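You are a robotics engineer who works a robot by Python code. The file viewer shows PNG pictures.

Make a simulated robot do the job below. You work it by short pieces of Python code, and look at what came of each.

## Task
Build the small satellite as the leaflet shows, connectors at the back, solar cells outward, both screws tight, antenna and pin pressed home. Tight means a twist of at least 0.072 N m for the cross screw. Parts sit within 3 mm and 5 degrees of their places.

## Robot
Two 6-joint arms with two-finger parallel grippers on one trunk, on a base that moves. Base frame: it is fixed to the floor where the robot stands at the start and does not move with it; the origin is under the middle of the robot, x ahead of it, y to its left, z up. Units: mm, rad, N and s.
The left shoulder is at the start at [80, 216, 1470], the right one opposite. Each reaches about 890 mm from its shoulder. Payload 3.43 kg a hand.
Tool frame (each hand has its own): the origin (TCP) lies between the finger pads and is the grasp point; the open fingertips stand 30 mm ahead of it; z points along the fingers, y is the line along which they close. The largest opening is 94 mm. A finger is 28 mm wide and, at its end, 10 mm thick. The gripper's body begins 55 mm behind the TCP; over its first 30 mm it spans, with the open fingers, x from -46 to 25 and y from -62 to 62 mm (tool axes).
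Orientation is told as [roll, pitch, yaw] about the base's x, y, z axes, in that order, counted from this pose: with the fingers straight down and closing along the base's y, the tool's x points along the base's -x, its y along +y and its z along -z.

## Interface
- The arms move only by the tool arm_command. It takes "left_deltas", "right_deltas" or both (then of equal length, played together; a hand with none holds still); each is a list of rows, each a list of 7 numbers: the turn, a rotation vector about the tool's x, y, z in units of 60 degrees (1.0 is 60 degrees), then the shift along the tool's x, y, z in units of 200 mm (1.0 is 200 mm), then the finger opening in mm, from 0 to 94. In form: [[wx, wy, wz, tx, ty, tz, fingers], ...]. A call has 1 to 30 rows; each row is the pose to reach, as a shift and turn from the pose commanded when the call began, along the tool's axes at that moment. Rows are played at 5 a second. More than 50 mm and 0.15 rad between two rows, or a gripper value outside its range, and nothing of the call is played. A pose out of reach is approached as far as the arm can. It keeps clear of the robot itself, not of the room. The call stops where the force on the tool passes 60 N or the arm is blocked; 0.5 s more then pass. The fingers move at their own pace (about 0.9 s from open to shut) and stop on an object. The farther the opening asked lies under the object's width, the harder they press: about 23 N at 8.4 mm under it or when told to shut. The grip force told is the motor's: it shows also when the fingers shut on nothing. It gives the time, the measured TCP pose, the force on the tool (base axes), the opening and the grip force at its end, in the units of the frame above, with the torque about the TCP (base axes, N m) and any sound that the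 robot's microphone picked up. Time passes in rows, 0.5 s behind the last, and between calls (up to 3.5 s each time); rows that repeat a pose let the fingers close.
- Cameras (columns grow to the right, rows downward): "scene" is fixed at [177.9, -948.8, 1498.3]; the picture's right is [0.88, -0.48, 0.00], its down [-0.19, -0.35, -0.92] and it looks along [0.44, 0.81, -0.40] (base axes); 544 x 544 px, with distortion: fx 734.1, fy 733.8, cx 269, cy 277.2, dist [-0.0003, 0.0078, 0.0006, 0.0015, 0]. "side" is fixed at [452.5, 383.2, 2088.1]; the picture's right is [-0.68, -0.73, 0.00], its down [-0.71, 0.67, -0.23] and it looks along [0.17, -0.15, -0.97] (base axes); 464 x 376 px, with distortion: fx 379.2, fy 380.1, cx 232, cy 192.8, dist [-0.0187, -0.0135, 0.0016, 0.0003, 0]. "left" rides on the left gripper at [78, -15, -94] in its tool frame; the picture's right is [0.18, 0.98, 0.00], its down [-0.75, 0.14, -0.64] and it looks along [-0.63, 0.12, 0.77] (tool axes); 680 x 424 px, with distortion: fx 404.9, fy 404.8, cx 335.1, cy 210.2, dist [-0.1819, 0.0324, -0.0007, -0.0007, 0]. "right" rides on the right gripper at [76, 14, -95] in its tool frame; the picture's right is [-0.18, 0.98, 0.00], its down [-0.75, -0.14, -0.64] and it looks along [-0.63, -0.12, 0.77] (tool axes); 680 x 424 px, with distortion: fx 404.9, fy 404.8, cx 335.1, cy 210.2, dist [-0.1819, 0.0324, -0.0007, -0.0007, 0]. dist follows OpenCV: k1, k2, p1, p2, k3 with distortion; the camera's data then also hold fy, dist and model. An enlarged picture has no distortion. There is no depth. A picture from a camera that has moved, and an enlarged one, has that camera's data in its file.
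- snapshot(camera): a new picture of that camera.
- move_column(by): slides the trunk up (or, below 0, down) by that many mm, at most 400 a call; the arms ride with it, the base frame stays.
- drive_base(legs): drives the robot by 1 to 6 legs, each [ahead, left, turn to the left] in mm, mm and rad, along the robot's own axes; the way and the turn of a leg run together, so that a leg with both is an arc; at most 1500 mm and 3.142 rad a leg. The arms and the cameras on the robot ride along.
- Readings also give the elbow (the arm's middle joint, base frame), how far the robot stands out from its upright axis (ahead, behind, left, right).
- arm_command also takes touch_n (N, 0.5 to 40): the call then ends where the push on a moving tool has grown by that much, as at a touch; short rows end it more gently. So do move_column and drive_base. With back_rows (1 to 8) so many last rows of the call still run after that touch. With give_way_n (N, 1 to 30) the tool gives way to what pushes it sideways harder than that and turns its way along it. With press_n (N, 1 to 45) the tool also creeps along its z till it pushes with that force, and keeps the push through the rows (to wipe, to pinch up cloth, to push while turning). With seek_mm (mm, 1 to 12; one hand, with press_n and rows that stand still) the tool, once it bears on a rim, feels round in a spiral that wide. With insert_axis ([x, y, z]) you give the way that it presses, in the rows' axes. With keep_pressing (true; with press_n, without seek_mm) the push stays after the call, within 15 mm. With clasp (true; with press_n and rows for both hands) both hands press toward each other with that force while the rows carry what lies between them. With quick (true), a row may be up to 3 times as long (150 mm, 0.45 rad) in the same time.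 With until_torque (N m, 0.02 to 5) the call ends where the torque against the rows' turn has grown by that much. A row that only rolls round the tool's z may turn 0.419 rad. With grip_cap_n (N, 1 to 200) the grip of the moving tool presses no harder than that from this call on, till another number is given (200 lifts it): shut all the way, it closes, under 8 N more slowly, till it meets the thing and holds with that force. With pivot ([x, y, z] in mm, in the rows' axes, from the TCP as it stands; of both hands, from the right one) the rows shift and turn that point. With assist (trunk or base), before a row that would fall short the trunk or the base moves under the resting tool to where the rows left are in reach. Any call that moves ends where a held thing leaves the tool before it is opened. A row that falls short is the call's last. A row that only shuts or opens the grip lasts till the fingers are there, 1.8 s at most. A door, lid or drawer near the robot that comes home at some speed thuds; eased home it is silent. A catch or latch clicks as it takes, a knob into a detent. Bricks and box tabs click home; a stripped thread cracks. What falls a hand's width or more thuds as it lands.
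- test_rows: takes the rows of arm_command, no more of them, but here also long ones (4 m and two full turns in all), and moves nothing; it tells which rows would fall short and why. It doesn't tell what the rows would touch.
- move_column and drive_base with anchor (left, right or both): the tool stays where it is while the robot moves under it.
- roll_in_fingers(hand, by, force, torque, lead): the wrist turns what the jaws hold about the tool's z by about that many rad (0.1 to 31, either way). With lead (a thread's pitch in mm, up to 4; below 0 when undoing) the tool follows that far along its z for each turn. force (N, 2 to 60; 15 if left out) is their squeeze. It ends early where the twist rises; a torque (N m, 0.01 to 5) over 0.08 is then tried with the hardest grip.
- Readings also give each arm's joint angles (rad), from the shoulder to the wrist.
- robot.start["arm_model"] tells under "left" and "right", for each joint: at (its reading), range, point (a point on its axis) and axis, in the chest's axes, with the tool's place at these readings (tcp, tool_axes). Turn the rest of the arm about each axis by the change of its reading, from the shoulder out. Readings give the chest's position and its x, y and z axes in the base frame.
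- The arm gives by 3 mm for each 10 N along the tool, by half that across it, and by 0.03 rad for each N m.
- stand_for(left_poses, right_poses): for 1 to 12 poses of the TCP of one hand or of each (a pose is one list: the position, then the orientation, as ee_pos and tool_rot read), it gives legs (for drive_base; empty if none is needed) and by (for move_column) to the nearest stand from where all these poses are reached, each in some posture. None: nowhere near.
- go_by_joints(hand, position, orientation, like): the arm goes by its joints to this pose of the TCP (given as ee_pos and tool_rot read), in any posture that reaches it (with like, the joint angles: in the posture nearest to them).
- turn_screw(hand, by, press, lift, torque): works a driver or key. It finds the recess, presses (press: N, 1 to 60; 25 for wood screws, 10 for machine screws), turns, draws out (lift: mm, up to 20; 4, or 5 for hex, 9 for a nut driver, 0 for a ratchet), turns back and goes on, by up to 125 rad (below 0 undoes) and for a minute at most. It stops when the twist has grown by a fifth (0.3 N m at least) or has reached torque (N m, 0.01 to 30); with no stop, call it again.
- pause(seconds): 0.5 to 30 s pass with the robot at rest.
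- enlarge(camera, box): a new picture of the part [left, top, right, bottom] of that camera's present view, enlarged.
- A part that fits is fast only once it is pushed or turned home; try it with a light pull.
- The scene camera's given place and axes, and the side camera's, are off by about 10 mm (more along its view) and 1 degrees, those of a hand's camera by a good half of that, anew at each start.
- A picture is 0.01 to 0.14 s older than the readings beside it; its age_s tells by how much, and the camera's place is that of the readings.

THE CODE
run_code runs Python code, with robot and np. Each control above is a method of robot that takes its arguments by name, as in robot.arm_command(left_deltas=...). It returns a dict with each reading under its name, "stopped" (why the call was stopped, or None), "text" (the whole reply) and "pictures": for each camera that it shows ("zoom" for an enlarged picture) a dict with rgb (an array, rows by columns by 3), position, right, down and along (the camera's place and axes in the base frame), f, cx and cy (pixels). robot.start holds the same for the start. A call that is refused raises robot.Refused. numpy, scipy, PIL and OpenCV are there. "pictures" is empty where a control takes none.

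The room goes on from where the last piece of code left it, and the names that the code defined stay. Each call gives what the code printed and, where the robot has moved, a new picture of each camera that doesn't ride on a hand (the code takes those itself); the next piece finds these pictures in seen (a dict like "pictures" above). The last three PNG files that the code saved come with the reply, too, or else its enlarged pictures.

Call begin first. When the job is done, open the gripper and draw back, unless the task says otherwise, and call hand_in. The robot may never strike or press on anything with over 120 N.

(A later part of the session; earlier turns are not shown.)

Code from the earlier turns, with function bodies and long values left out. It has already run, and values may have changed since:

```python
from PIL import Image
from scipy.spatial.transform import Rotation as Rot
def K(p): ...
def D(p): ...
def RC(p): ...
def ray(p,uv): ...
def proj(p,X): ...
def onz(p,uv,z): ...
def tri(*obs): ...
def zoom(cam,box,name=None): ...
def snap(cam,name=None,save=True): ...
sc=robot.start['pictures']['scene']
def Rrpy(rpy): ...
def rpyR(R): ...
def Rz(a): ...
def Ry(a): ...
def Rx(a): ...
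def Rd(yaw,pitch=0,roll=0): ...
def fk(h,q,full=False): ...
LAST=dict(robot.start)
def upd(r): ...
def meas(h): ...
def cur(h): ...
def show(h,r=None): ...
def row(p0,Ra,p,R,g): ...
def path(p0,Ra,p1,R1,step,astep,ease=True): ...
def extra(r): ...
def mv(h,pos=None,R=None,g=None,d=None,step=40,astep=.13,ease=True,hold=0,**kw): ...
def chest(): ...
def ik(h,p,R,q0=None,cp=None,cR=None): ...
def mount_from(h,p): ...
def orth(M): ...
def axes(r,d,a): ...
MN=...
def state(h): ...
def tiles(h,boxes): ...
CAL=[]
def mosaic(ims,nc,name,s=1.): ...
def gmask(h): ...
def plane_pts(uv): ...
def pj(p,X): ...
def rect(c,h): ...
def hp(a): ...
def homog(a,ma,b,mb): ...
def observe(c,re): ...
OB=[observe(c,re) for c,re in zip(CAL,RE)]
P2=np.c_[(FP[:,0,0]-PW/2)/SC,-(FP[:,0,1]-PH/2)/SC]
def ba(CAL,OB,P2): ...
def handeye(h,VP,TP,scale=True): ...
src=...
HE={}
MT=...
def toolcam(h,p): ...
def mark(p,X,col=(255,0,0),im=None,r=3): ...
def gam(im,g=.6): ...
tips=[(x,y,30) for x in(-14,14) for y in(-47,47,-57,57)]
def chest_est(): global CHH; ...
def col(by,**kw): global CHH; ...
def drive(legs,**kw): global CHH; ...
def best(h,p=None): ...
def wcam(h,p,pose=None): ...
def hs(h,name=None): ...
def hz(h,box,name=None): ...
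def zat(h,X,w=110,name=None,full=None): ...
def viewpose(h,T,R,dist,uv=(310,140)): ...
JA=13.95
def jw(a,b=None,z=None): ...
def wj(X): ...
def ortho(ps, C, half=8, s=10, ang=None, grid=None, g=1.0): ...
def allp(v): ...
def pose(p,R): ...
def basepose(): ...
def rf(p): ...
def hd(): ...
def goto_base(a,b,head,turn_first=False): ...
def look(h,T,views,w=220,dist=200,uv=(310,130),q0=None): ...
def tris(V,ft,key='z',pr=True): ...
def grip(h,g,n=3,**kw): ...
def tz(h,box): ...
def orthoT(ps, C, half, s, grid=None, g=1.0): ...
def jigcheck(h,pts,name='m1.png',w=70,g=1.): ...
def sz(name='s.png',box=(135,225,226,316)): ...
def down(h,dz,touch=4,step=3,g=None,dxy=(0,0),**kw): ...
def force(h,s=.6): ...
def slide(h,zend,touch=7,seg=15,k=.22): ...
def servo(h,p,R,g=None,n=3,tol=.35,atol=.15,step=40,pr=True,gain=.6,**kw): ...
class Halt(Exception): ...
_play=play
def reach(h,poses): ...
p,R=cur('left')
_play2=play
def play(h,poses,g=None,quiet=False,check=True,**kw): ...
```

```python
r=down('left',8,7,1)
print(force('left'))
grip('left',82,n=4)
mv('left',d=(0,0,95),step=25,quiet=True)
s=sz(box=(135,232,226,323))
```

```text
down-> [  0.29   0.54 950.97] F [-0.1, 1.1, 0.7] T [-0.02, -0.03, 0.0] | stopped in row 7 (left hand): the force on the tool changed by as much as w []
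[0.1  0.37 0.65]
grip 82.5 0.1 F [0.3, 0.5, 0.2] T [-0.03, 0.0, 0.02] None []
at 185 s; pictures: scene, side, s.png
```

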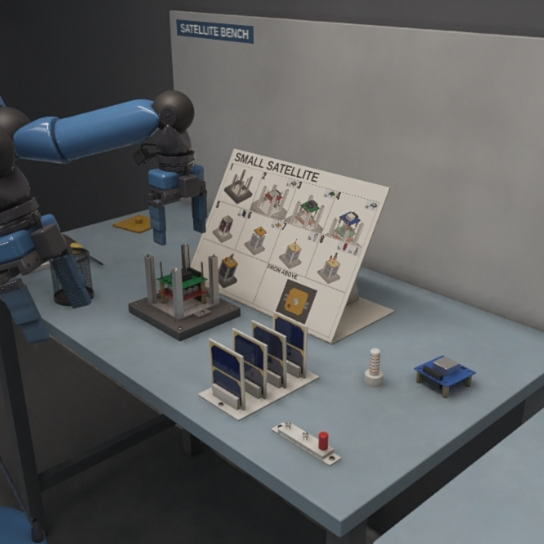

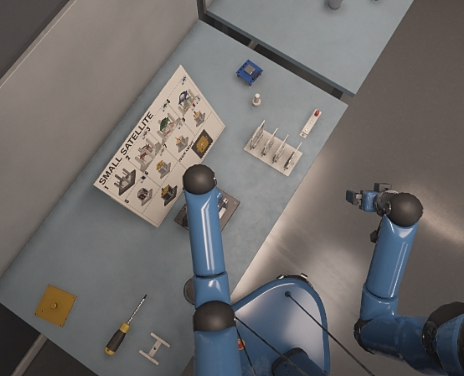

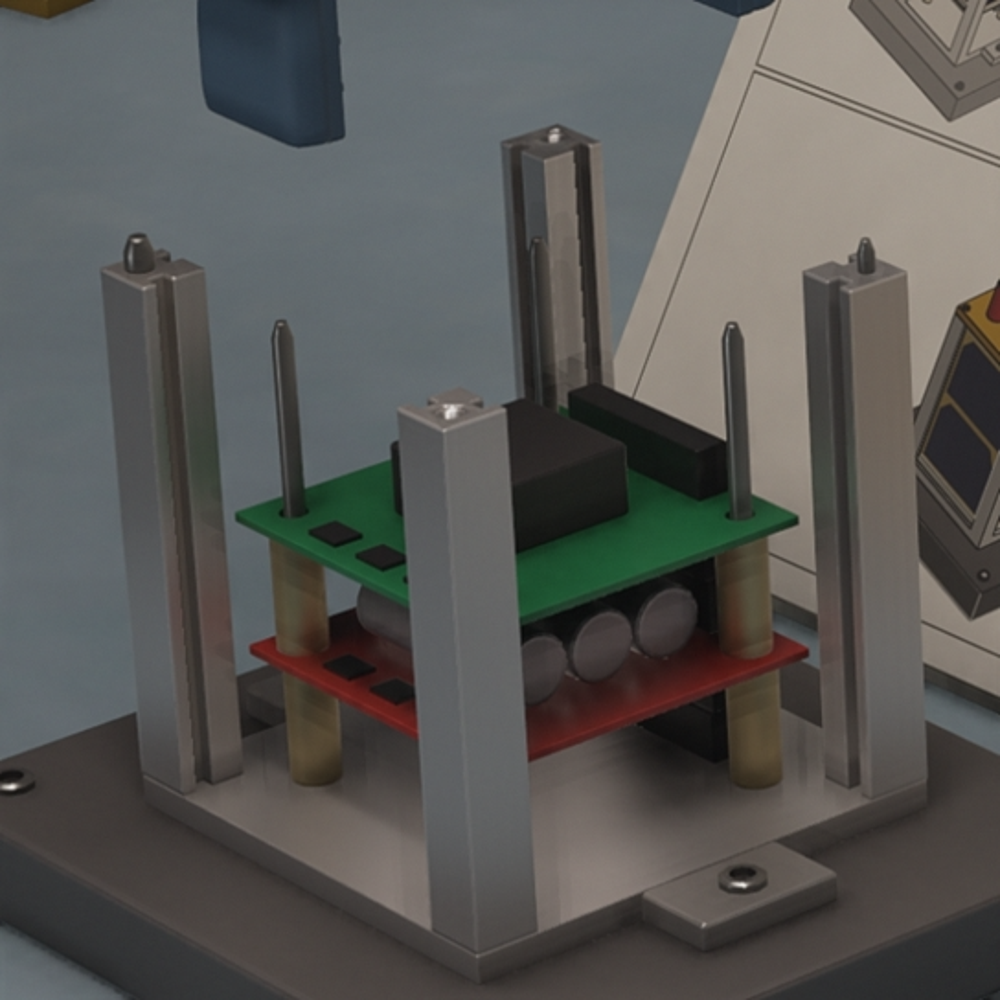

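```python
mv('left',jw(0,120,1055),Rd(JA-45,-10),g=94,quiet=True)
mv('left',rf((330,400,-400)),Rd(hd()+35,-20),quiet=True)
mv('right',rf((380,-300,-400)),Rd(hd()-15,-20),quiet=True)
goto_base(-520,-258,25)
col(1505-chest_est()[0][2])
print(wj(best('left')[0]),wj(best('right')[0]))
lc,lm,s_=HE['read'][0][2:5]
T=lc+lm[:,1]*30
views=[]
for yaw,pit,rol,dist in [(20,-30,0,400),(20,-40,0,330),(14,-20,0,330),(-15,-15,10,330),(-10,-30,0,340),(14,-25,-25,320),(20,-25,0,240),(14,-25,25,300),(55,-30,0,300),(75,-15,-15,330),(95,0,-25,330)]:
    R=Rd(yaw,pit,rol);p=viewpose('right',T,R,dist,(350,150));tip=p+R[:,2]*30
    q,e=ik('right',p,R)
    print((yaw,pit,rol,dist),wj(p),'tipz',round(tip[2]),'leafdist',round((tip-lc)@lm[:,2]),q,e); views.append((p,R))
```

```text
base [220.4, -104.2, 0.668] chest [222.1, -104.5, 1487.0] None []
base in jig [-522.46 -262.08] 24.423474908100548
chest [219.7, -105.2, 1505.2] None []
[-389.79  238.17 1104.24] [ -54.51 -379.89 1107.13]
(20, -30, 0, 400) [ -28.    -68.27 1172.52] tipz 1147 leafdist 253 [-0.55  0.33  0.    1.94 -0.41 -1.89  0.66] 0.0
(20, -40, 0, 330) [  16.45  -67.81 1106.78] tipz 1084 leafdist 179 [-0.52  0.24  0.    1.77 -0.5  -1.51  0.74] 0.0
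(14, -20, 0, 330) [  55.47  -47.59 1167.82] tipz 1140 leafdist 181 [-0.4   0.57  0.    1.57 -0.27 -1.89  0.71] 0.0
(-15, -15, 10, 330) [  73.59   -8.87 1178.91] tipz 1150 leafdist 171 [-0.41  0.69  0.    1.39 -0.22 -1.84  1.23] 0.0
(-10, -30, 0, 340) [  42.85   27.49 1143.81] tipz 1118 leafdist 177 [-0.58  0.74  0.    1.14 -0.53 -1.76  1.29] 0.0
(14, -25, -25, 320) [  59.87   26.44 1131.24] tipz 1107 leafdist 158 [-0.58  0.98  0.    0.6  -0.59 -1.73  1.05] 0.0
(20, -25, 0, 240) [ 118.88  -62.43 1104.14] tipz 1077 leafdist 93 [-0.3   0.55  0.    1.37 -0.25 -1.56  0.58] 0.0
(14, -25, 25, 300) [  74.25 -117.7  1125.26] tipz 1101 leafdist 145 [-0.13  0.26  0.    1.84  0.16 -1.51  0.49] 0.0
(55, -30, 0, 300) [  93.39 -148.45 1124.67] tipz 1099 leafdist 128 [-0.08  0.3   0.    1.81  0.11 -1.6  -0.18] 0.0
(75, -15, -15, 330) [  94.66 -148.32 1173.03] tipz 1145 leafdist 151 [-0.16  0.46  0.    1.78 -0.12 -1.89 -0.5 ] 0.0
(95, 0, -25, 330) [ 110.9  -134.54 1191.72] tipz 1165 leafdist 145 [-0.24  0.54  0.    1.68 -0.33 -1.9  -0.91] 0.0
at 198 s; pictures: scene, side
```

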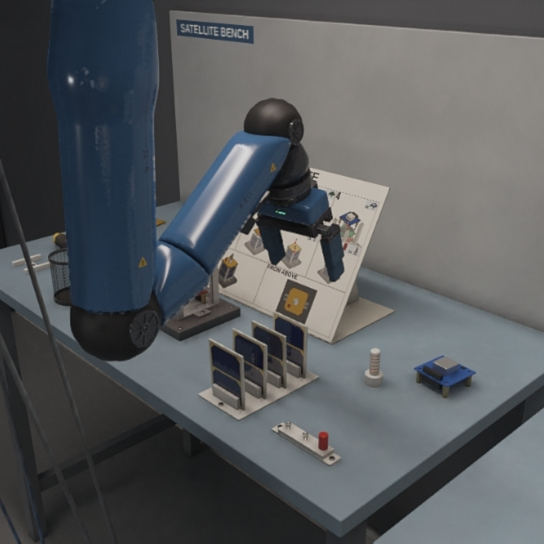

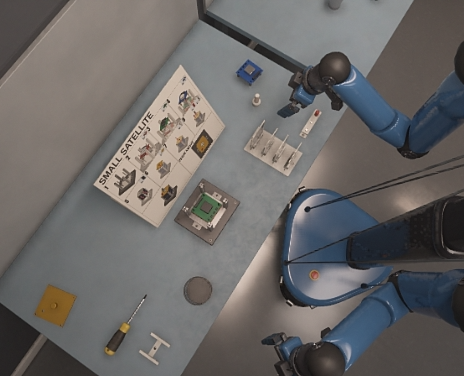

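```python
BOXR=[[180,0,380,125],[310,0,510,125],[210,130,410,255],[300,130,500,255],[0,0,200,125],[480,0,680,125],[200,190,400,315]]
CALR=[]
mv('right',jw(-20,-200,1130),Rd(30,-30),quiet=True)
for p,R in views:
    r=mv('right',p,R,hold=2,quiet=True)
    CALR.append(dict(st=state('right'),full=snap('right',save=False),t=tiles('right',BOXR),ch=chest_est()))
RER=[rect(c,'right') for c in CALR]
OBR=[observe(c,re) for c,re in zip(CALR,RER)];print([len(o[0]) for o in OBR])
VPall,P2g=ba(CAL+CALR,OB+OBR,P2)
VPR=VPall[len(CAL):]
cp,cR=chest_est()
srcR={'read':[c['st']['read'] for c in CALR],'fk':[(cp+cR@c['st']['fk'][0],cR@c['st']['fk'][1]) for c in CALR],
 'cam':[(c['full']['position']-RC(c['full'])@MN['right'][1].T@MN['right'][0],RC(c['full'])@MN['right'][1].T) for c in CALR]}
HER={}
for k in srcR: print(k);HER[k]=handeye('right',VPR,srcR[k]);print(wj(HER[k][0][2]))
for k in ['read','fk','cam']: print(wj(handeye('left',VPall[:len(CAL)],src[k])[0][2]))
```

```text
[342, 305, 310, 299, 301, 291, 195, 270, 269, 284, 291]
res med 0.013294728059970173 rms 0.02528929724664651
read
 dt [-6.38 -2.13  6.02] +- [0.7  0.36 1.22] dR° [-0.2  -0.6  -0.24] scale -0.0097 rms pos [0.34 0.44 0.76] rot° [0.04 0.05 0.06]
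[193.08 -53.09 999.51]
fk
 dt [-6.27 -2.53  7.51] +- [0.48 0.24 0.83] dR° [-0.26 -0.6  -0.22] scale -0.0115 rms pos [0.1  0.34 0.42] rot° [0.06 0.04 0.03]
[192.39 -54.14 999.5 ]
cam
 dt [-5.15 -3.02  3.1 ] +- [0.54 0.28 0.95] dR° [-0.23 -0.58 -0.2 ] scale -0.0014 rms pos [0.45 0.32 0.5 ] rot° [0.02 0.05 0.04]
[ 193.48  -53.1  1000.77]
 dt [-8.76  6.5  -2.52] +- [0.75 0.48 1.34] dR° [-0.39  0.02  0.22] scale -0.0115 rms pos [0.4  0.6  0.64] rot° [0.05 0.04 0.08]
[193.83 -53.96 999.42]
 dt [-7.38  8.26 -1.99] +- [0.6  0.38 1.06] dR° [-0.43 -0.02  0.27] scale -0.0116 rms pos [0.24 0.26 0.75] rot° [0.03 0.02 0.05]
[ 192.71  -52.58 1000.43]
 dt [-8.54  7.   -2.22] +- [0.62 0.4  1.1 ] dR° [-0.42  0.01  0.16] scale -0.0182 rms pos [0.33 0.29 0.54] rot° [0.06 0.05 0.06]
[192.   -53.24 999.7 ]
at 218 s; pictures: scene, side, 444_zoom.png, 445_zoom.png, 446_zoom.png
```

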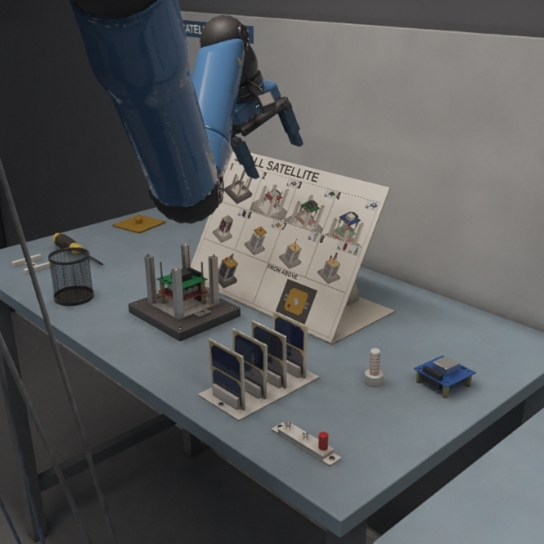

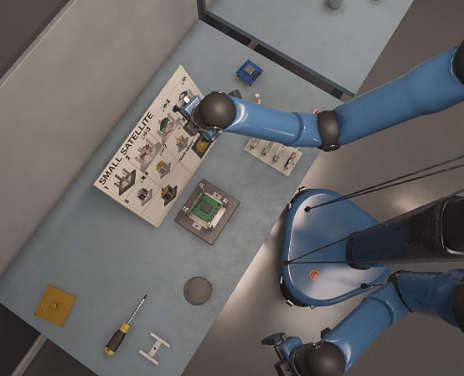

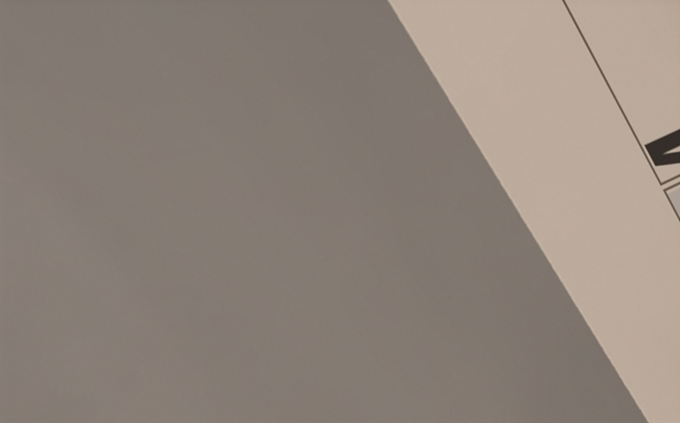

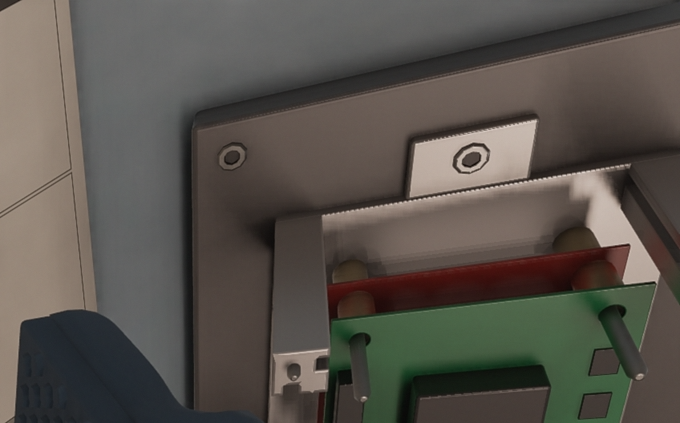

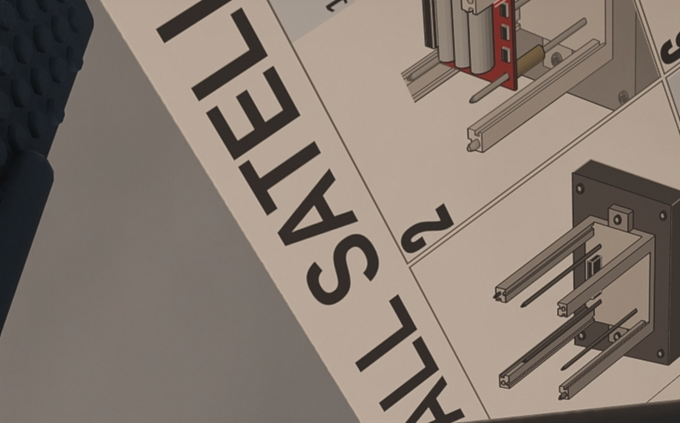

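```python
MT['right']=(np.mean([HER[k][0][0] for k in('read','fk')],0),orth(np.mean([HER[k][0][1] for k in('read','fk','cam')],0)));print(MT['right'][0])
mv('right',jw(60,-300,1120),Rd(JA+30,-20),quiet=True)
z1=tz('right',[100,110,300,235]);z2=tz('right',[430,60,630,185])
mosaic([mark(z1,tips,im=gam(z1['rgb'])),mark(z2,tips,im=gam(z2['rgb']))],2,'m2.png')
mv('right',jw(100,-460,1060),Rd(JA,-15),quiet=True)
B0=jw(160,-500,875)
BV=look('right',B0,[(0,0,0,230),(50,-10,0,230),(-45,-10,0,230)],w=300,uv=(350,150))
mosaic([v['z']['rgb'] for v in BV]+[BV[0]['full']['rgb']],2,'m1.png')
```

```text
[ 69.68  11.67 -88.23]
at 231 s; pictures: scene, side, m2.png, m1.png
```

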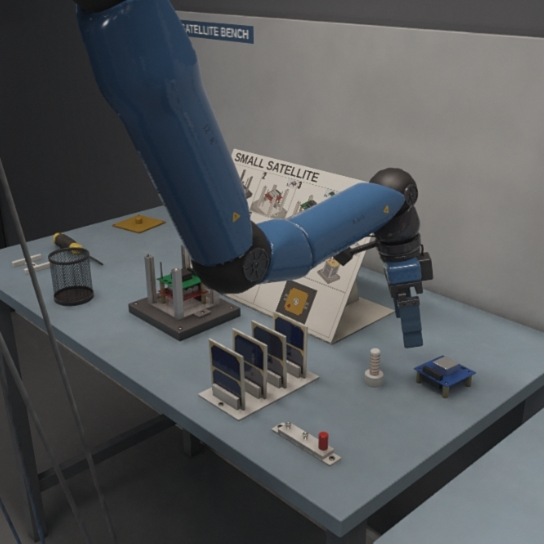

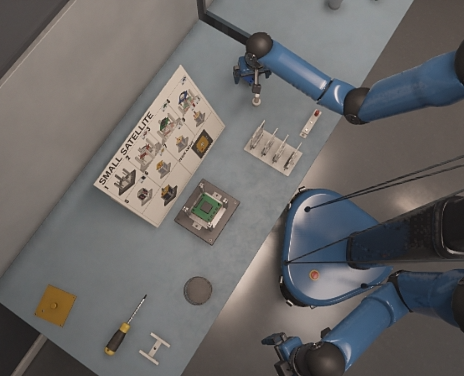

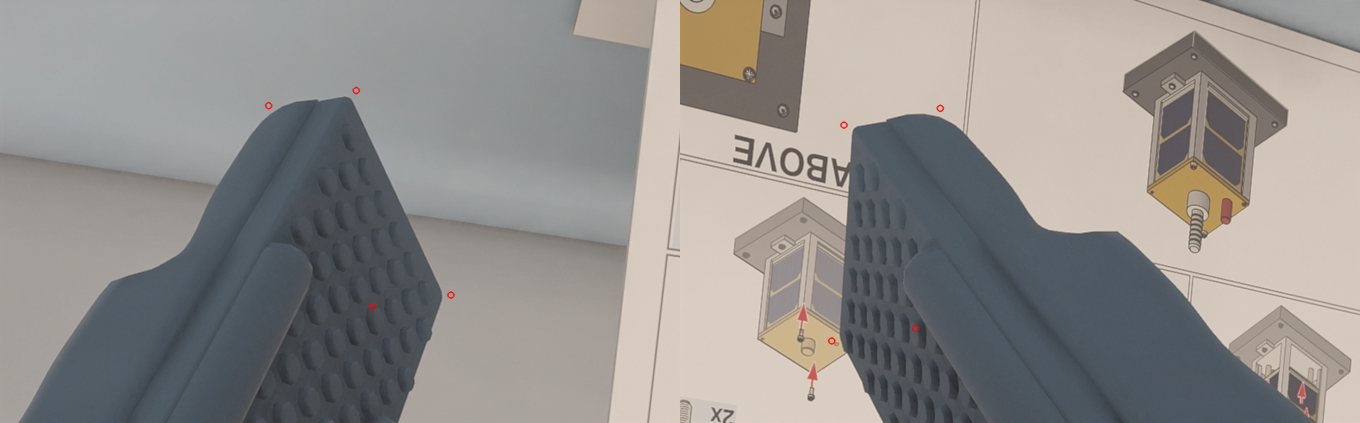

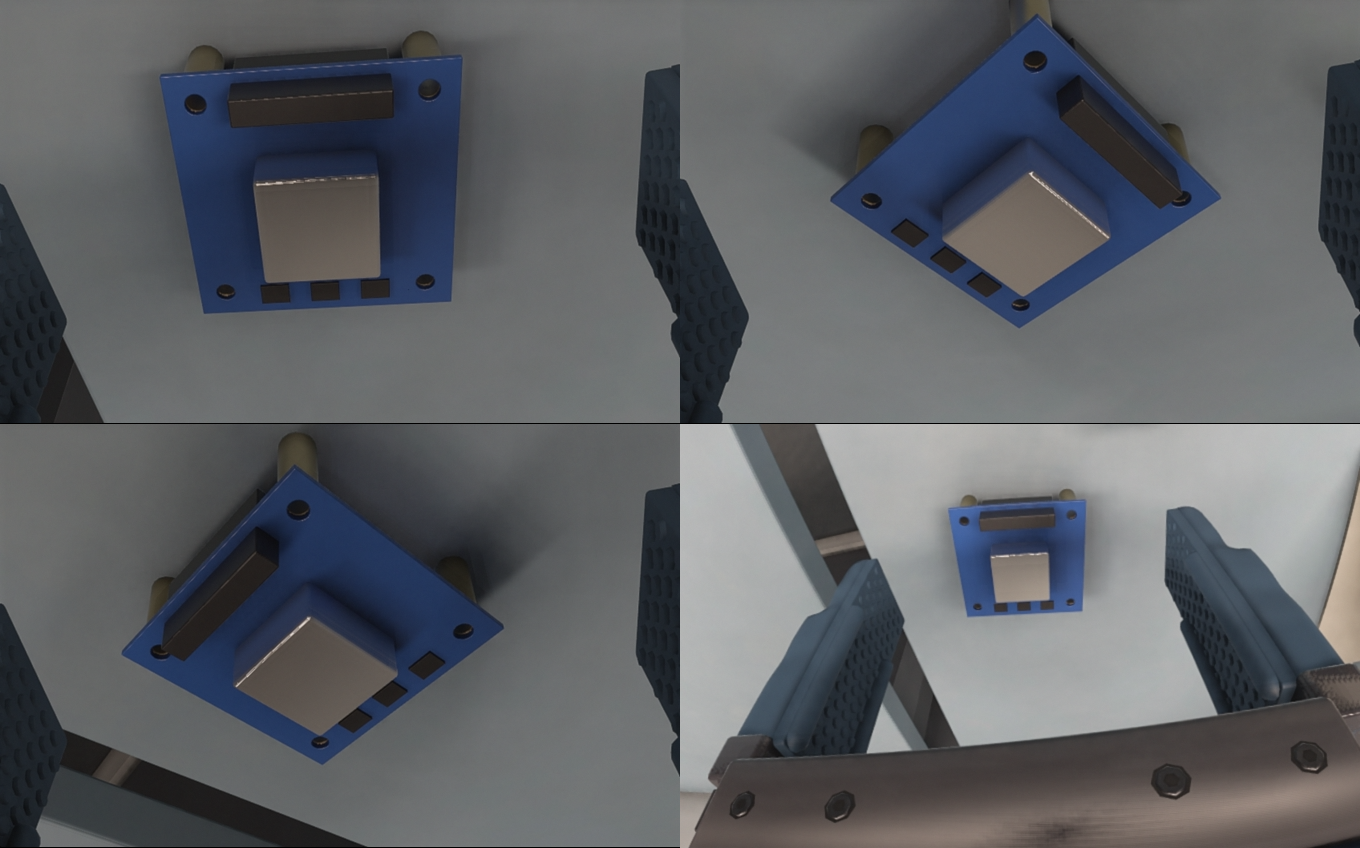

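```python
BF=tris(BV,{'hFR':{0:(195,104),1:(355,61),2:(160,228)},'hFL':{0:(429,89),2:(298,86)},'hBR':{0:(226,292),1:(191,200),2:(320,318)},'hBL':{0:(425,281),1:(340,304),2:(463,207)},
'cFR':{0:(161,77),1:(357,17),2:(121,229)},'cFL':{0:(462,58),1:(541,197),2:(295,43)},'cBR':{0:(204,314),1:(150,200),2:(323,341)},'cBL':{0:(451,301),1:(339,328),2:(504,204)}})
def sq(F):
    P=np.array([wj(F[k]) for k in('cFR','cFL','cBR','cBL')]);c=P.mean(0);u=(P[2]+P[3]-P[0]-P[1]);v=(P[1]+P[3]-P[0]-P[2])
    return c,(np.degrees(np.arctan2(u[1],u[0]))+np.degrees(np.arctan2(-v[0],v[1])))/2
c,ang=sq(BF);print(c,ang)
for y in(-90,90,0,180,-180):
    print(y,ik('right',jw(c)+[0,0,23],Rd(JA+ang+y),q0=[0,.5,0,1,0,-1.5,-np.radians(y)*.9]),ik('right',jw(0,0,1014),Rd(JA+y),q0=[0,.5,0,1,0,-1.5,-np.radians(y)*.9]))
```

```text
hFR [ 121.73 -527.34  875.94] [0.53, 0.32, 0.59]
hFL [ 128.86 -472.01  874.66] [0.48, 0.48]
hBR [ 177.67 -533.8   875.62] [0.44, 0.44, 0.59]
hBL [ 184.17 -478.11  875.48] [0.51, 0.37, 0.69]
cFR [ 113.73 -533.65  875.52] [0.33, 0.2, 0.32]
cFL [ 122.03 -463.36  875.32] [0.4, 0.5, 0.58]
cBR [ 184.31 -541.97  875.53] [0.51, 0.59, 0.77]
cBL [ 192.38 -471.49  875.54] [0.52, 0.4, 0.7]
[ 153.11 -502.62  875.48] -6.649394789940406
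-90 (array([ 0.57,  0.56,  0.  ,  0.77,  0.  , -1.32,  1.54]), 0.0) (array([-0.44,  0.62,  0.  ,  1.03,  0.  , -1.65,  2.44]), 0.0)
90 (array([ 0.57,  0.56,  0.  ,  0.77,  0.  , -1.32, -1.6 ]), 0.0) (array([-0.44,  0.62,  0.  ,  1.03,  0.  , -1.65, -0.71]), 0.0)
0 (array([ 0.57,  0.56,  0.  ,  0.77,  0.  , -1.32, -0.03]), 0.0) (array([-0.44,  0.62,  0.  ,  1.03,  0.  , -1.65,  0.86]), 0.0)
180 (array([ 0.53,  0.57,  0.  ,  0.74, -0.07, -1.31, -3.  ]), 27.4) (array([-0.44,  0.62,  0.  ,  1.03,  0.  , -1.65, -2.28]), 0.0)
-180 (array([ 0.6 ,  0.56,  0.  ,  0.76,  0.05, -1.32,  3.  ]), 17.2) (array([-0.22,  1.01,  0.  ,  0.03,  0.55, -1.11,  3.  ]), 154.6)
at 231 s; pictures: none, as the robot has not moved
```

```python
BC=jw(c[0],c[1],875.0);BA=JA+ang
mv('right',BC+[0,0,75],Rd(BA),g=84,quiet=True)
mv('right',BC+[0,0,45],Rd(BA),quiet=True)
servo('right',BC+[0,0,23],Rd(BA),step=10,touch_n=6)
b0=tz('right',[190,30,510,270])
grip('right',0,n=5)
b1=tz('right',[190,30,510,270])
mv('right',d=(0,0,20),step=10,hold=2)
b2=tz('right',[190,30,510,270])
mosaic([orthoT(b,(0,0,23),42,5,grid=7,g=.7) for b in(b0,b1,b2)],3,'m1.png')
Image.fromarray(gam(b2['rgb'],.7)).save('z.png')
```

```text
servo 3 jig [ 153.16 -503.94  898.13] err [-0.05  1.32 -0.13] rot err [0.05 0.04 0.12] F [0.3, -0.3, 0.3]
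grip 70.2 22.7 F [-0.3, -0.7, 1.4] T [-0.02, 0.02, -0.03] None []
right pos [936.1, -174.8, 918.0] rpy° [0.   0.06 7.22] F [0.4, -0.6, -0.5] T [0.01, -0.01, -0.03] w 70.2 g 23.1 q [0.576, 0.525, 0.0, 0.885, -0.002, -1.412, -0.031] | stop: None
["right joints allow a turn about the tool's z of: [2.967, -2.967]"]
at 240 s; pictures: scene, side, m1.png, z.png
```

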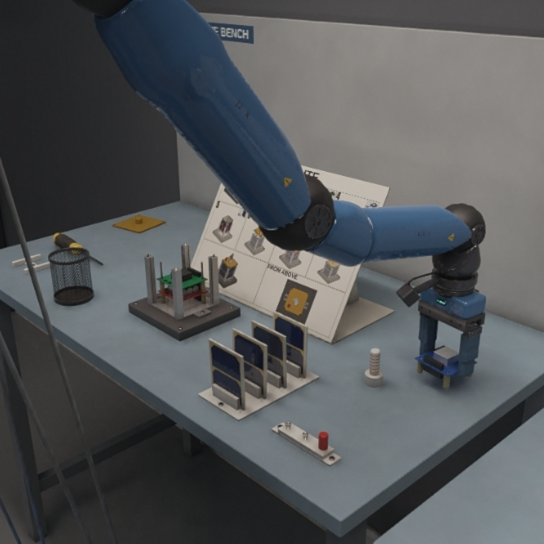

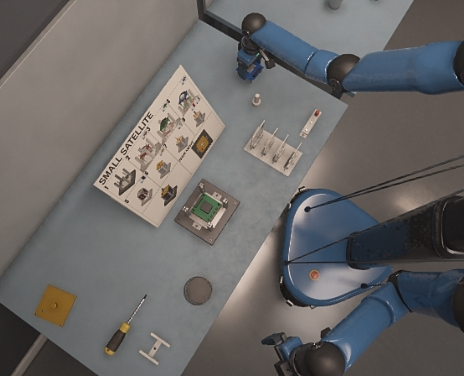

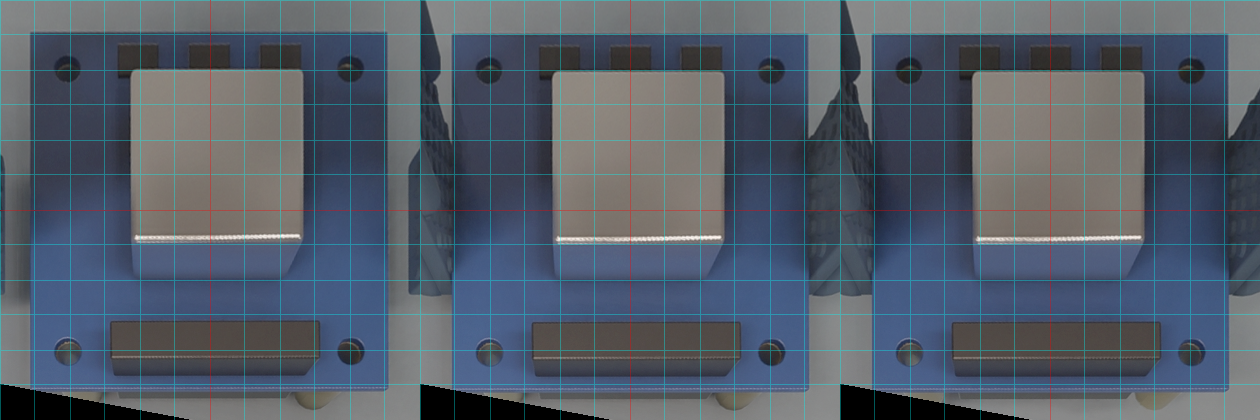

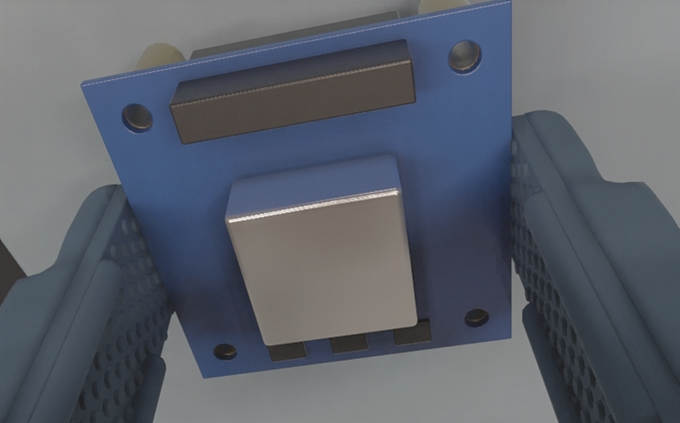

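```python
mv('right',jw(150,-490,1040),Rd(BA),quiet=True)
mv('right',jw(80,-350,1040),Rd(JA+90),quiet=True)
mv('right',jw(30,-150,1042),Rd(JA+170),quiet=True)
mv('right',jw(-1,0,1042),Rd(JA+180),quiet=True)
servo('right',jw(-.8,0.2,1013),Rd(JA+180),step=15,touch_n=5)
z=hz('right',[150,0,550,250],'z');s=sz()
```

```text
servo 3 jig [  -0.3    -0.14 1012.29] err [-0.5   0.34  0.71] rot err [ 0.19  0.2  -0.2 ] F [-0.2, 0.0, 0.0]
at 253 s; pictures: scene, side, z.png, s.png
```

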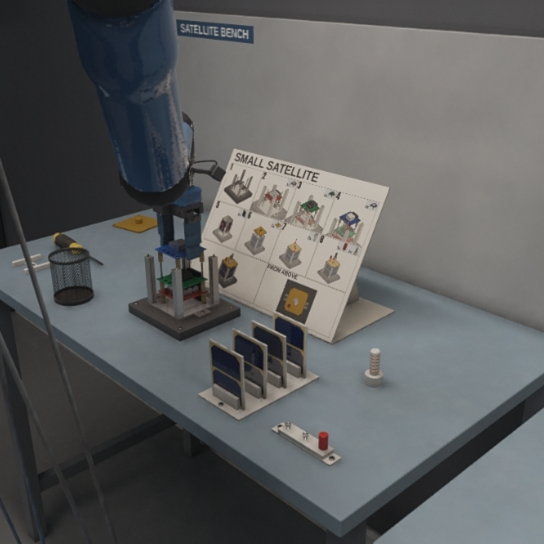

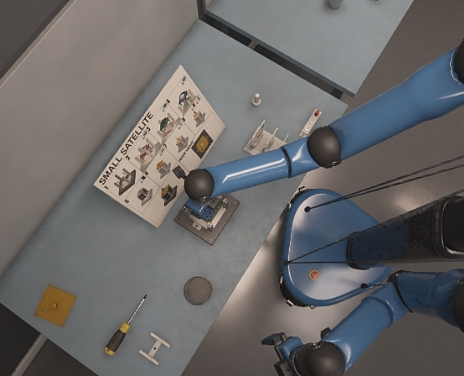

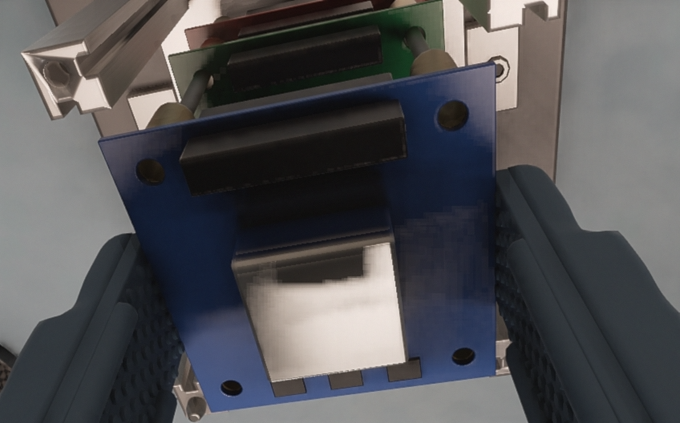

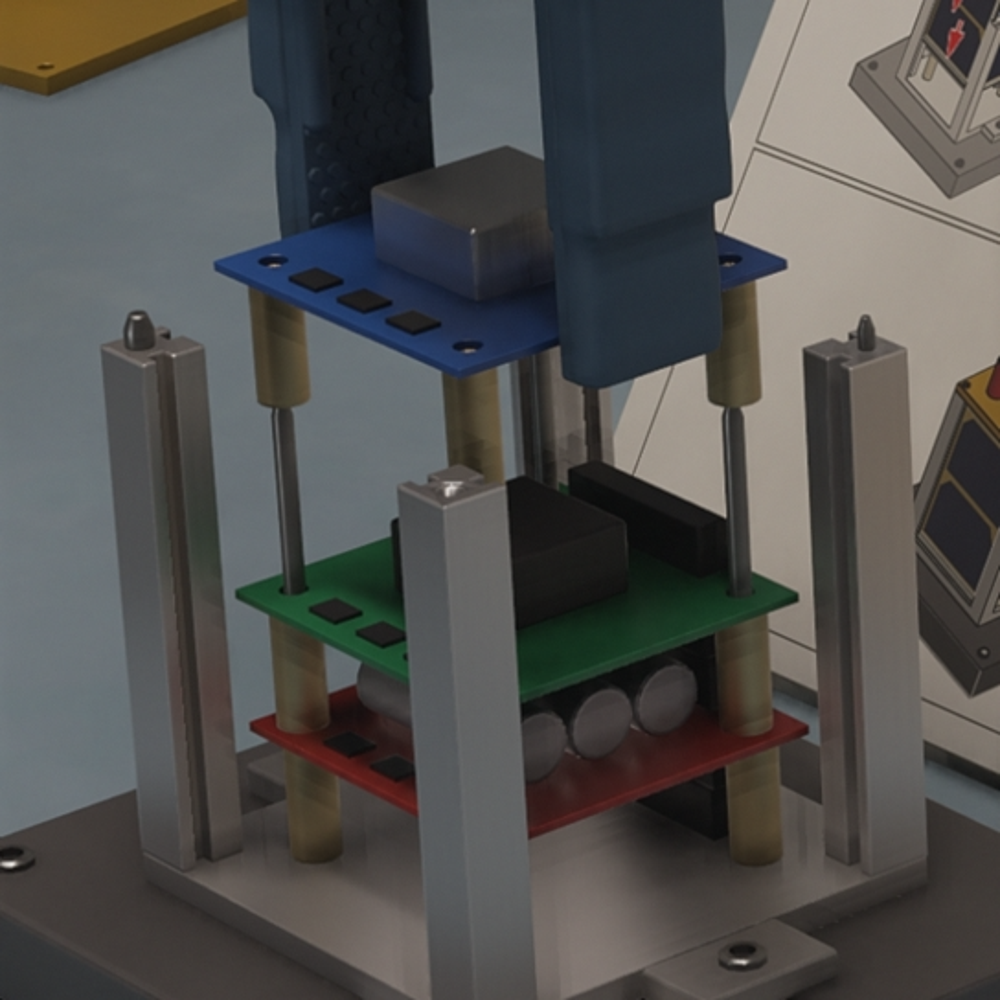

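```python
r=down('right',14,4,2)
F0=np.array([0,0,-.4])
slide('right',978)
r=down('right',10,7,1)
s=sz(box=(135,232,226,323))
```

```text
down-> [ -0.57   0.3  998.94] F [-1.3, -0.1, -0.5] T [-0.03, 0.07, -0.02] |  []
down-> [ -1.44   0.19 984.15] F [0.4, -0.1, -1.6] T [-0.06, 0.02, -0.01] |  []
down-> [ -1.48  -0.64 977.95] F [-0.2, -1.2, -0.9] T [-0.03, 0.03, -0.02] |  []
end 978.2412974423457 [-0.51  0.64 -0.14]
down-> [ -0.16   0.2  975.5 ] F [0.0, 0.6, 0.9] T [0.03, 0.03, -0.07] | stopped in row 8 (right hand): the force on the tool changed by as much as  []
at 261 s; pictures: scene, side, s.png
```

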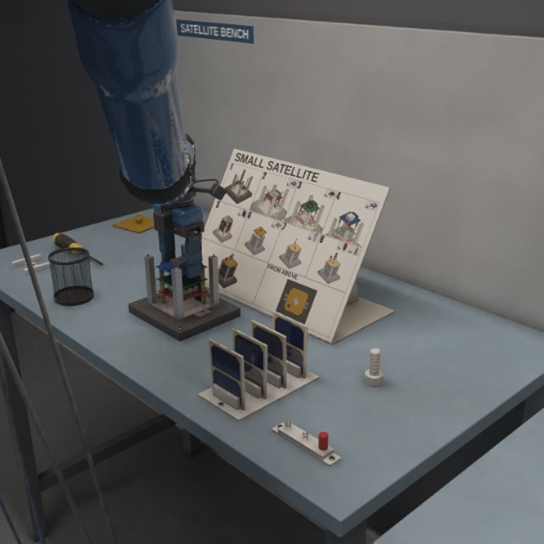

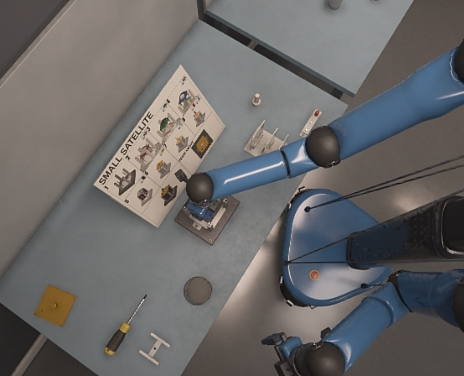

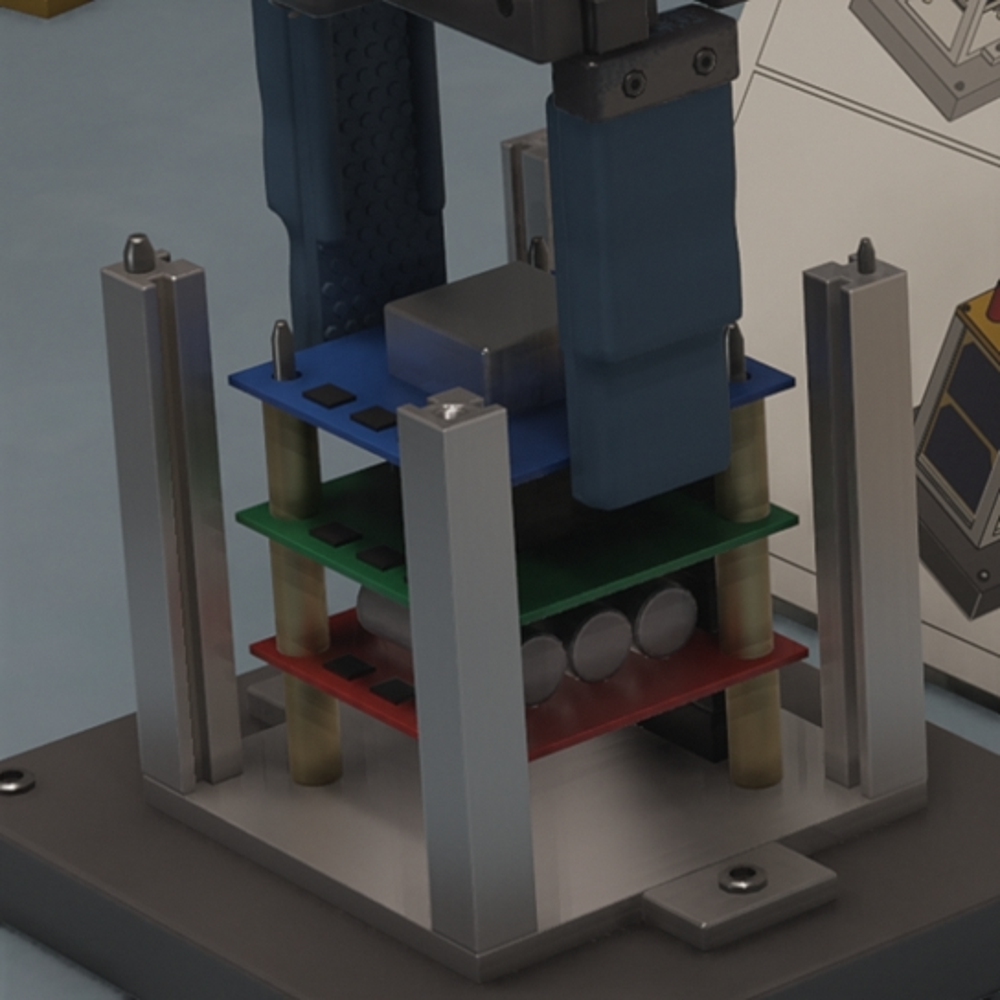

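```python
grip('right',82,n=4)
mv('right',d=(0,0,75),step=25,quiet=True)
mv('right',jw(0,-80,1055),Rd(JA+90),g=94,quiet=True)
for n,a,b in [('p1 TL',(209,339),(302,156)),('p4 TL',(273,311),(253,143)),('p1 TR',(243,357),(303,139))]: print(n,wj(onz(sc,a,950)))
P0=jw(-60,-290,940)
PV=look('right',P0,[(70,-10,0,260),(10,-15,0,260),(-40,-15,0,260)],w=400,uv=(350,160))
mosaic([v['z']['rgb'] for v in PV]+[PV[1]['full']['rgb']],2,'m1.png')
```

```text
grip 82.1 0.0 F [0.4, -0.3, -0.1] T [0.0, 0.04, 0.02] None []
p1 TL [-143.98 -250.71  950.  ]
p4 TL [  -0.7  -245.03  950.  ]
p1 TR [-141.89 -330.6   950.  ]
at 277 s; pictures: scene, side, m1.png
```

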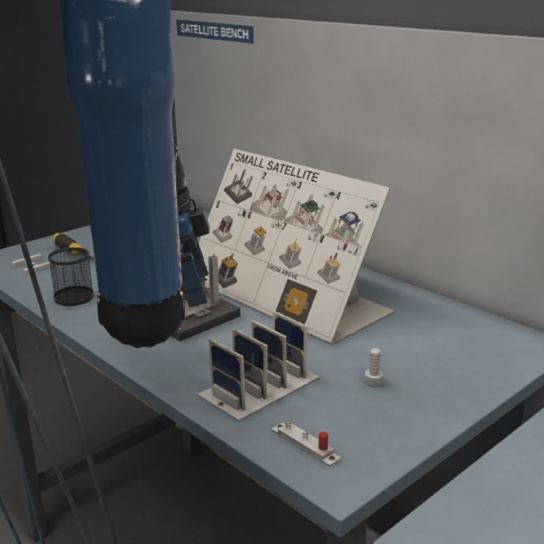

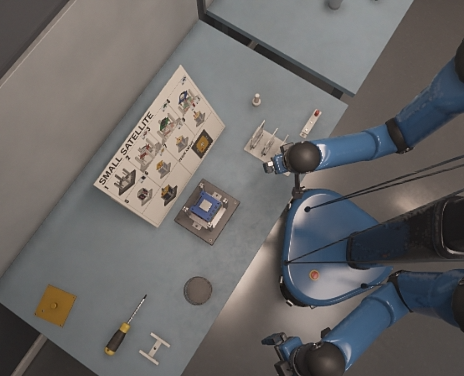

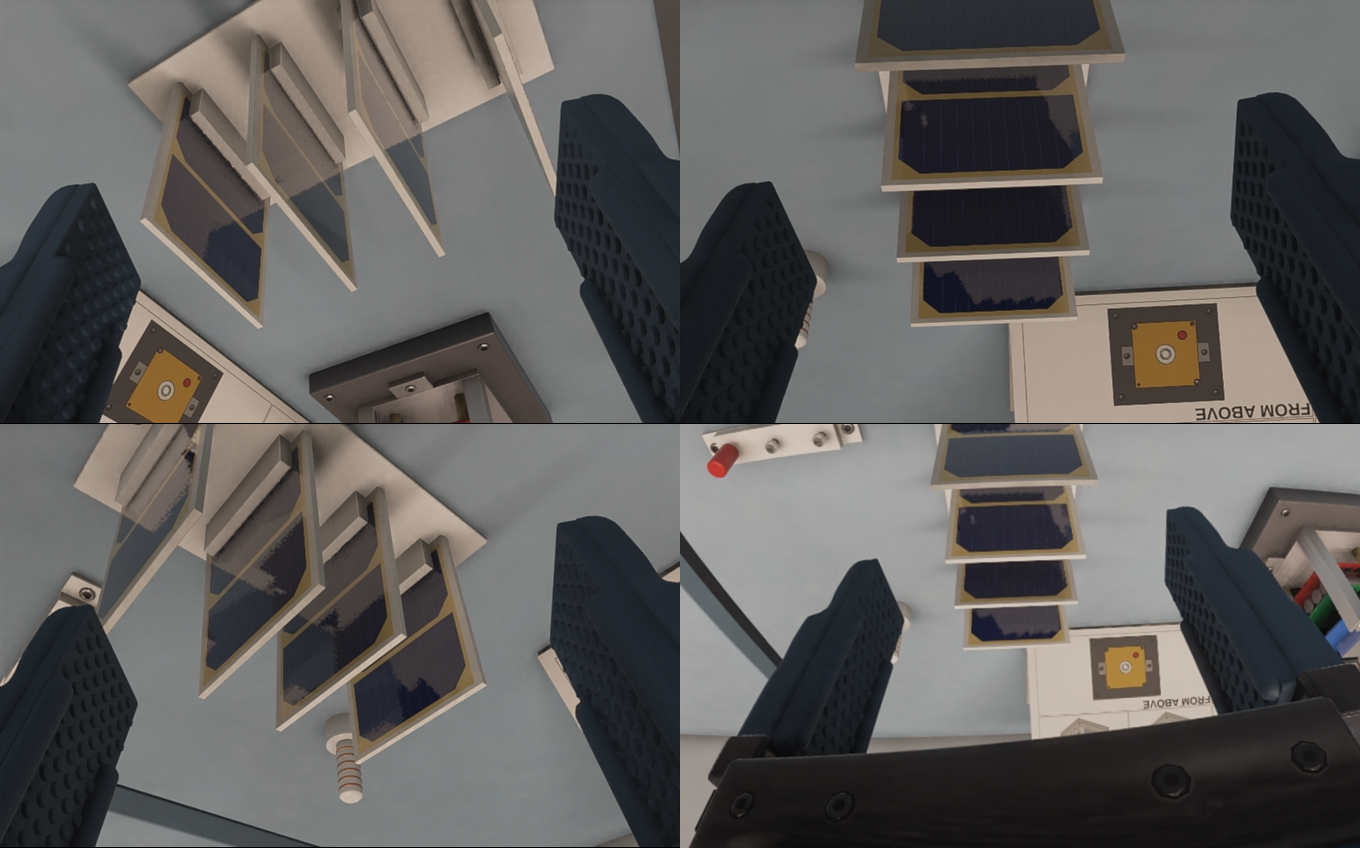

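```python
PF=tris(PV,{'1R':{0:(498,36),1:(175,66)},'1L':{1:(445,58),2:(201,87)},'2R':{0:(351,111),1:(201,188),2:(201,272)},'2L':{0:(442,255),1:(422,180),2:(323,163)},
'3R':{0:(247,163),1:(217,260),2:(278,304)},'3L':{0:(354,290),1:(409,253),2:(403,214)},'4R':{0:(143,220),1:(231,324),2:(357,338)},'4L':{0:(261,326),1:(398,318),2:(485,260)}})
mosaic([ortho(v['z'],jw(-70,-290,np.mean([PF[k][2] for k in PF])),(55,90),4,grid=10) for v in PV],3,'m1.png')
print(wj(onz(PV[2]['z'],(350,373),915)))
```

```text
1R [-142.08 -339.11  951.36] [0.14, 0.14]
1L [-141.79 -259.92  951.94] [0.4, 0.4]
2R [ -92.75 -339.25  951.31] [0.23, 0.11, 0.32]
2L [ -92.91 -260.36  951.99] [0.31, 0.44, 0.53]
3R [ -51.57 -339.35  950.86] [0.36, 0.52, 0.62]
3L [ -52.51 -260.66  952.6 ] [0.41, 0.73, 0.62]
4R [  -2.91 -338.84  951.39] [0.45, 0.33, 0.27]
4L [  -3.26 -259.92  951.69] [0.58, 0.6, 0.55]
[  66.48 -416.16  915.  ]
at 277 s; pictures: m1.png
```

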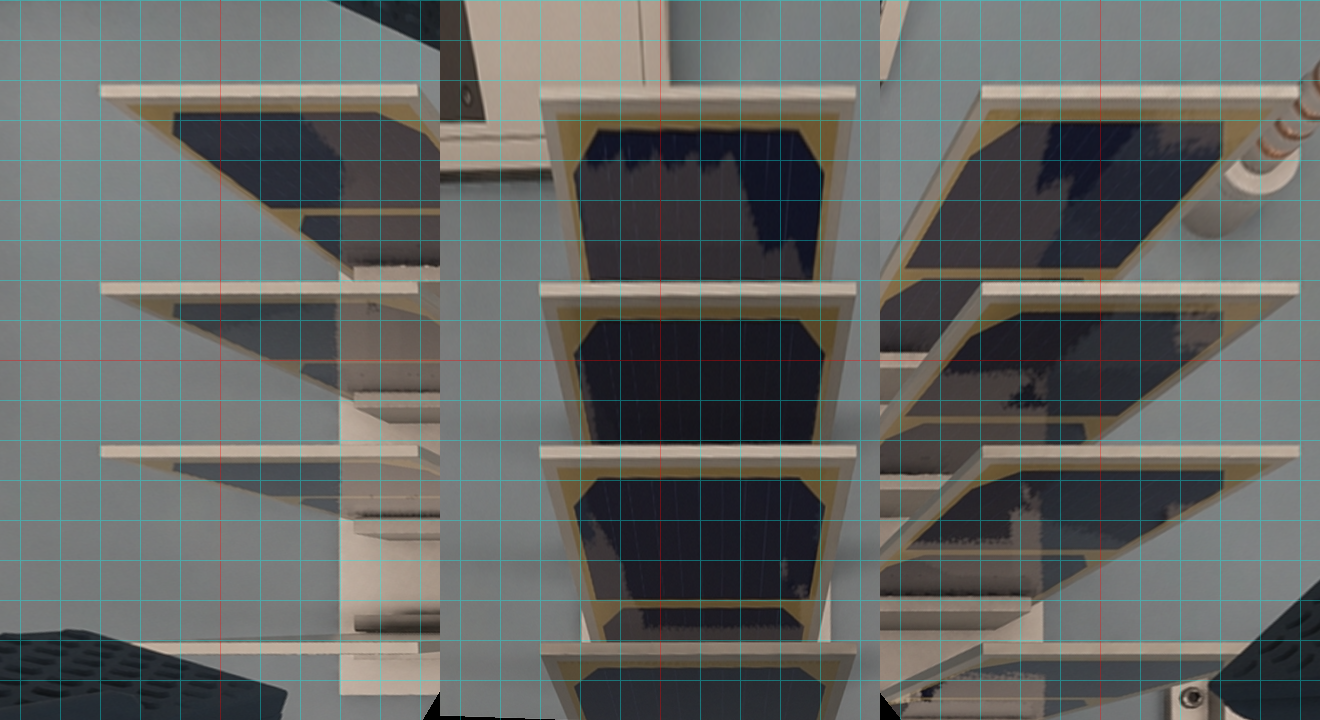

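```python
def shoulder(h): return rf((80,216 if h=='left' else -216,0))
def lean(h,p,R,deg):
    d=np.array(p)-shoulder(h);d[2]=0;d/=np.linalg.norm(d)
    return Rot.from_rotvec(np.cross([0,0,-1.],d)*np.radians(deg)).as_matrix()@R
def mvl(h,p,R,deg,**kw): return mv(h,p,lean(h,p,R,deg),**kw)
print(wj(shoulder('right')))
def pick_panel(a):
    R=Rd(JA+90)
    mvl('right',jw(a,-299.7,1020),R,5,g=20,quiet=True)
    mv('right',jw(a,-299.7,992),R,quiet=True)
    servo('right',jw(a,-299.7,970.5),R,step=10,touch_n=5)
    b0=tz('right',[200,0,500,260])
    grip('right',0,n=4)
    r=mv('right',d=(0,0,32),step=6,hold=1,ease=False,quiet=True,touch_n=8);show('right')
    b1=tz('right',[200,0,500,260])
    mosaic([gam(b0['rgb'],.7),gam(b1['rgb'],.7)],2,'m1.png');return b0,b1
mvl('right',jw(-40,-280,1040),Rd(JA+25),12,quiet=True)
b0,b1=pick_panel(-5)
```

```text
[-362.05 -425.06 1505.1 ]
servo 3 jig [  -4.95 -299.09  970.52] err [-0.05 -0.61 -0.02] rot err [-0.04 -0.01  0.29] F [0.4, 0.0, 0.0]
grip 2.0 22.9 F [0.9, 0.4, 1.1] T [0.01, 0.04, 0.03] None []
right pos [732.2, -15.2, 1002.3] rpy° [ -0.06  -0.06 103.65] F [0.5, 0.0, -0.6] T [-0.01, 0.0, 0.02] w 2.0 g 23.5 q [0.087, 0.073, 0.0, 1.805, 0.0, -1.878, -1.227] | stop: None
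at 290 s; pictures: scene, side, m1.png
```

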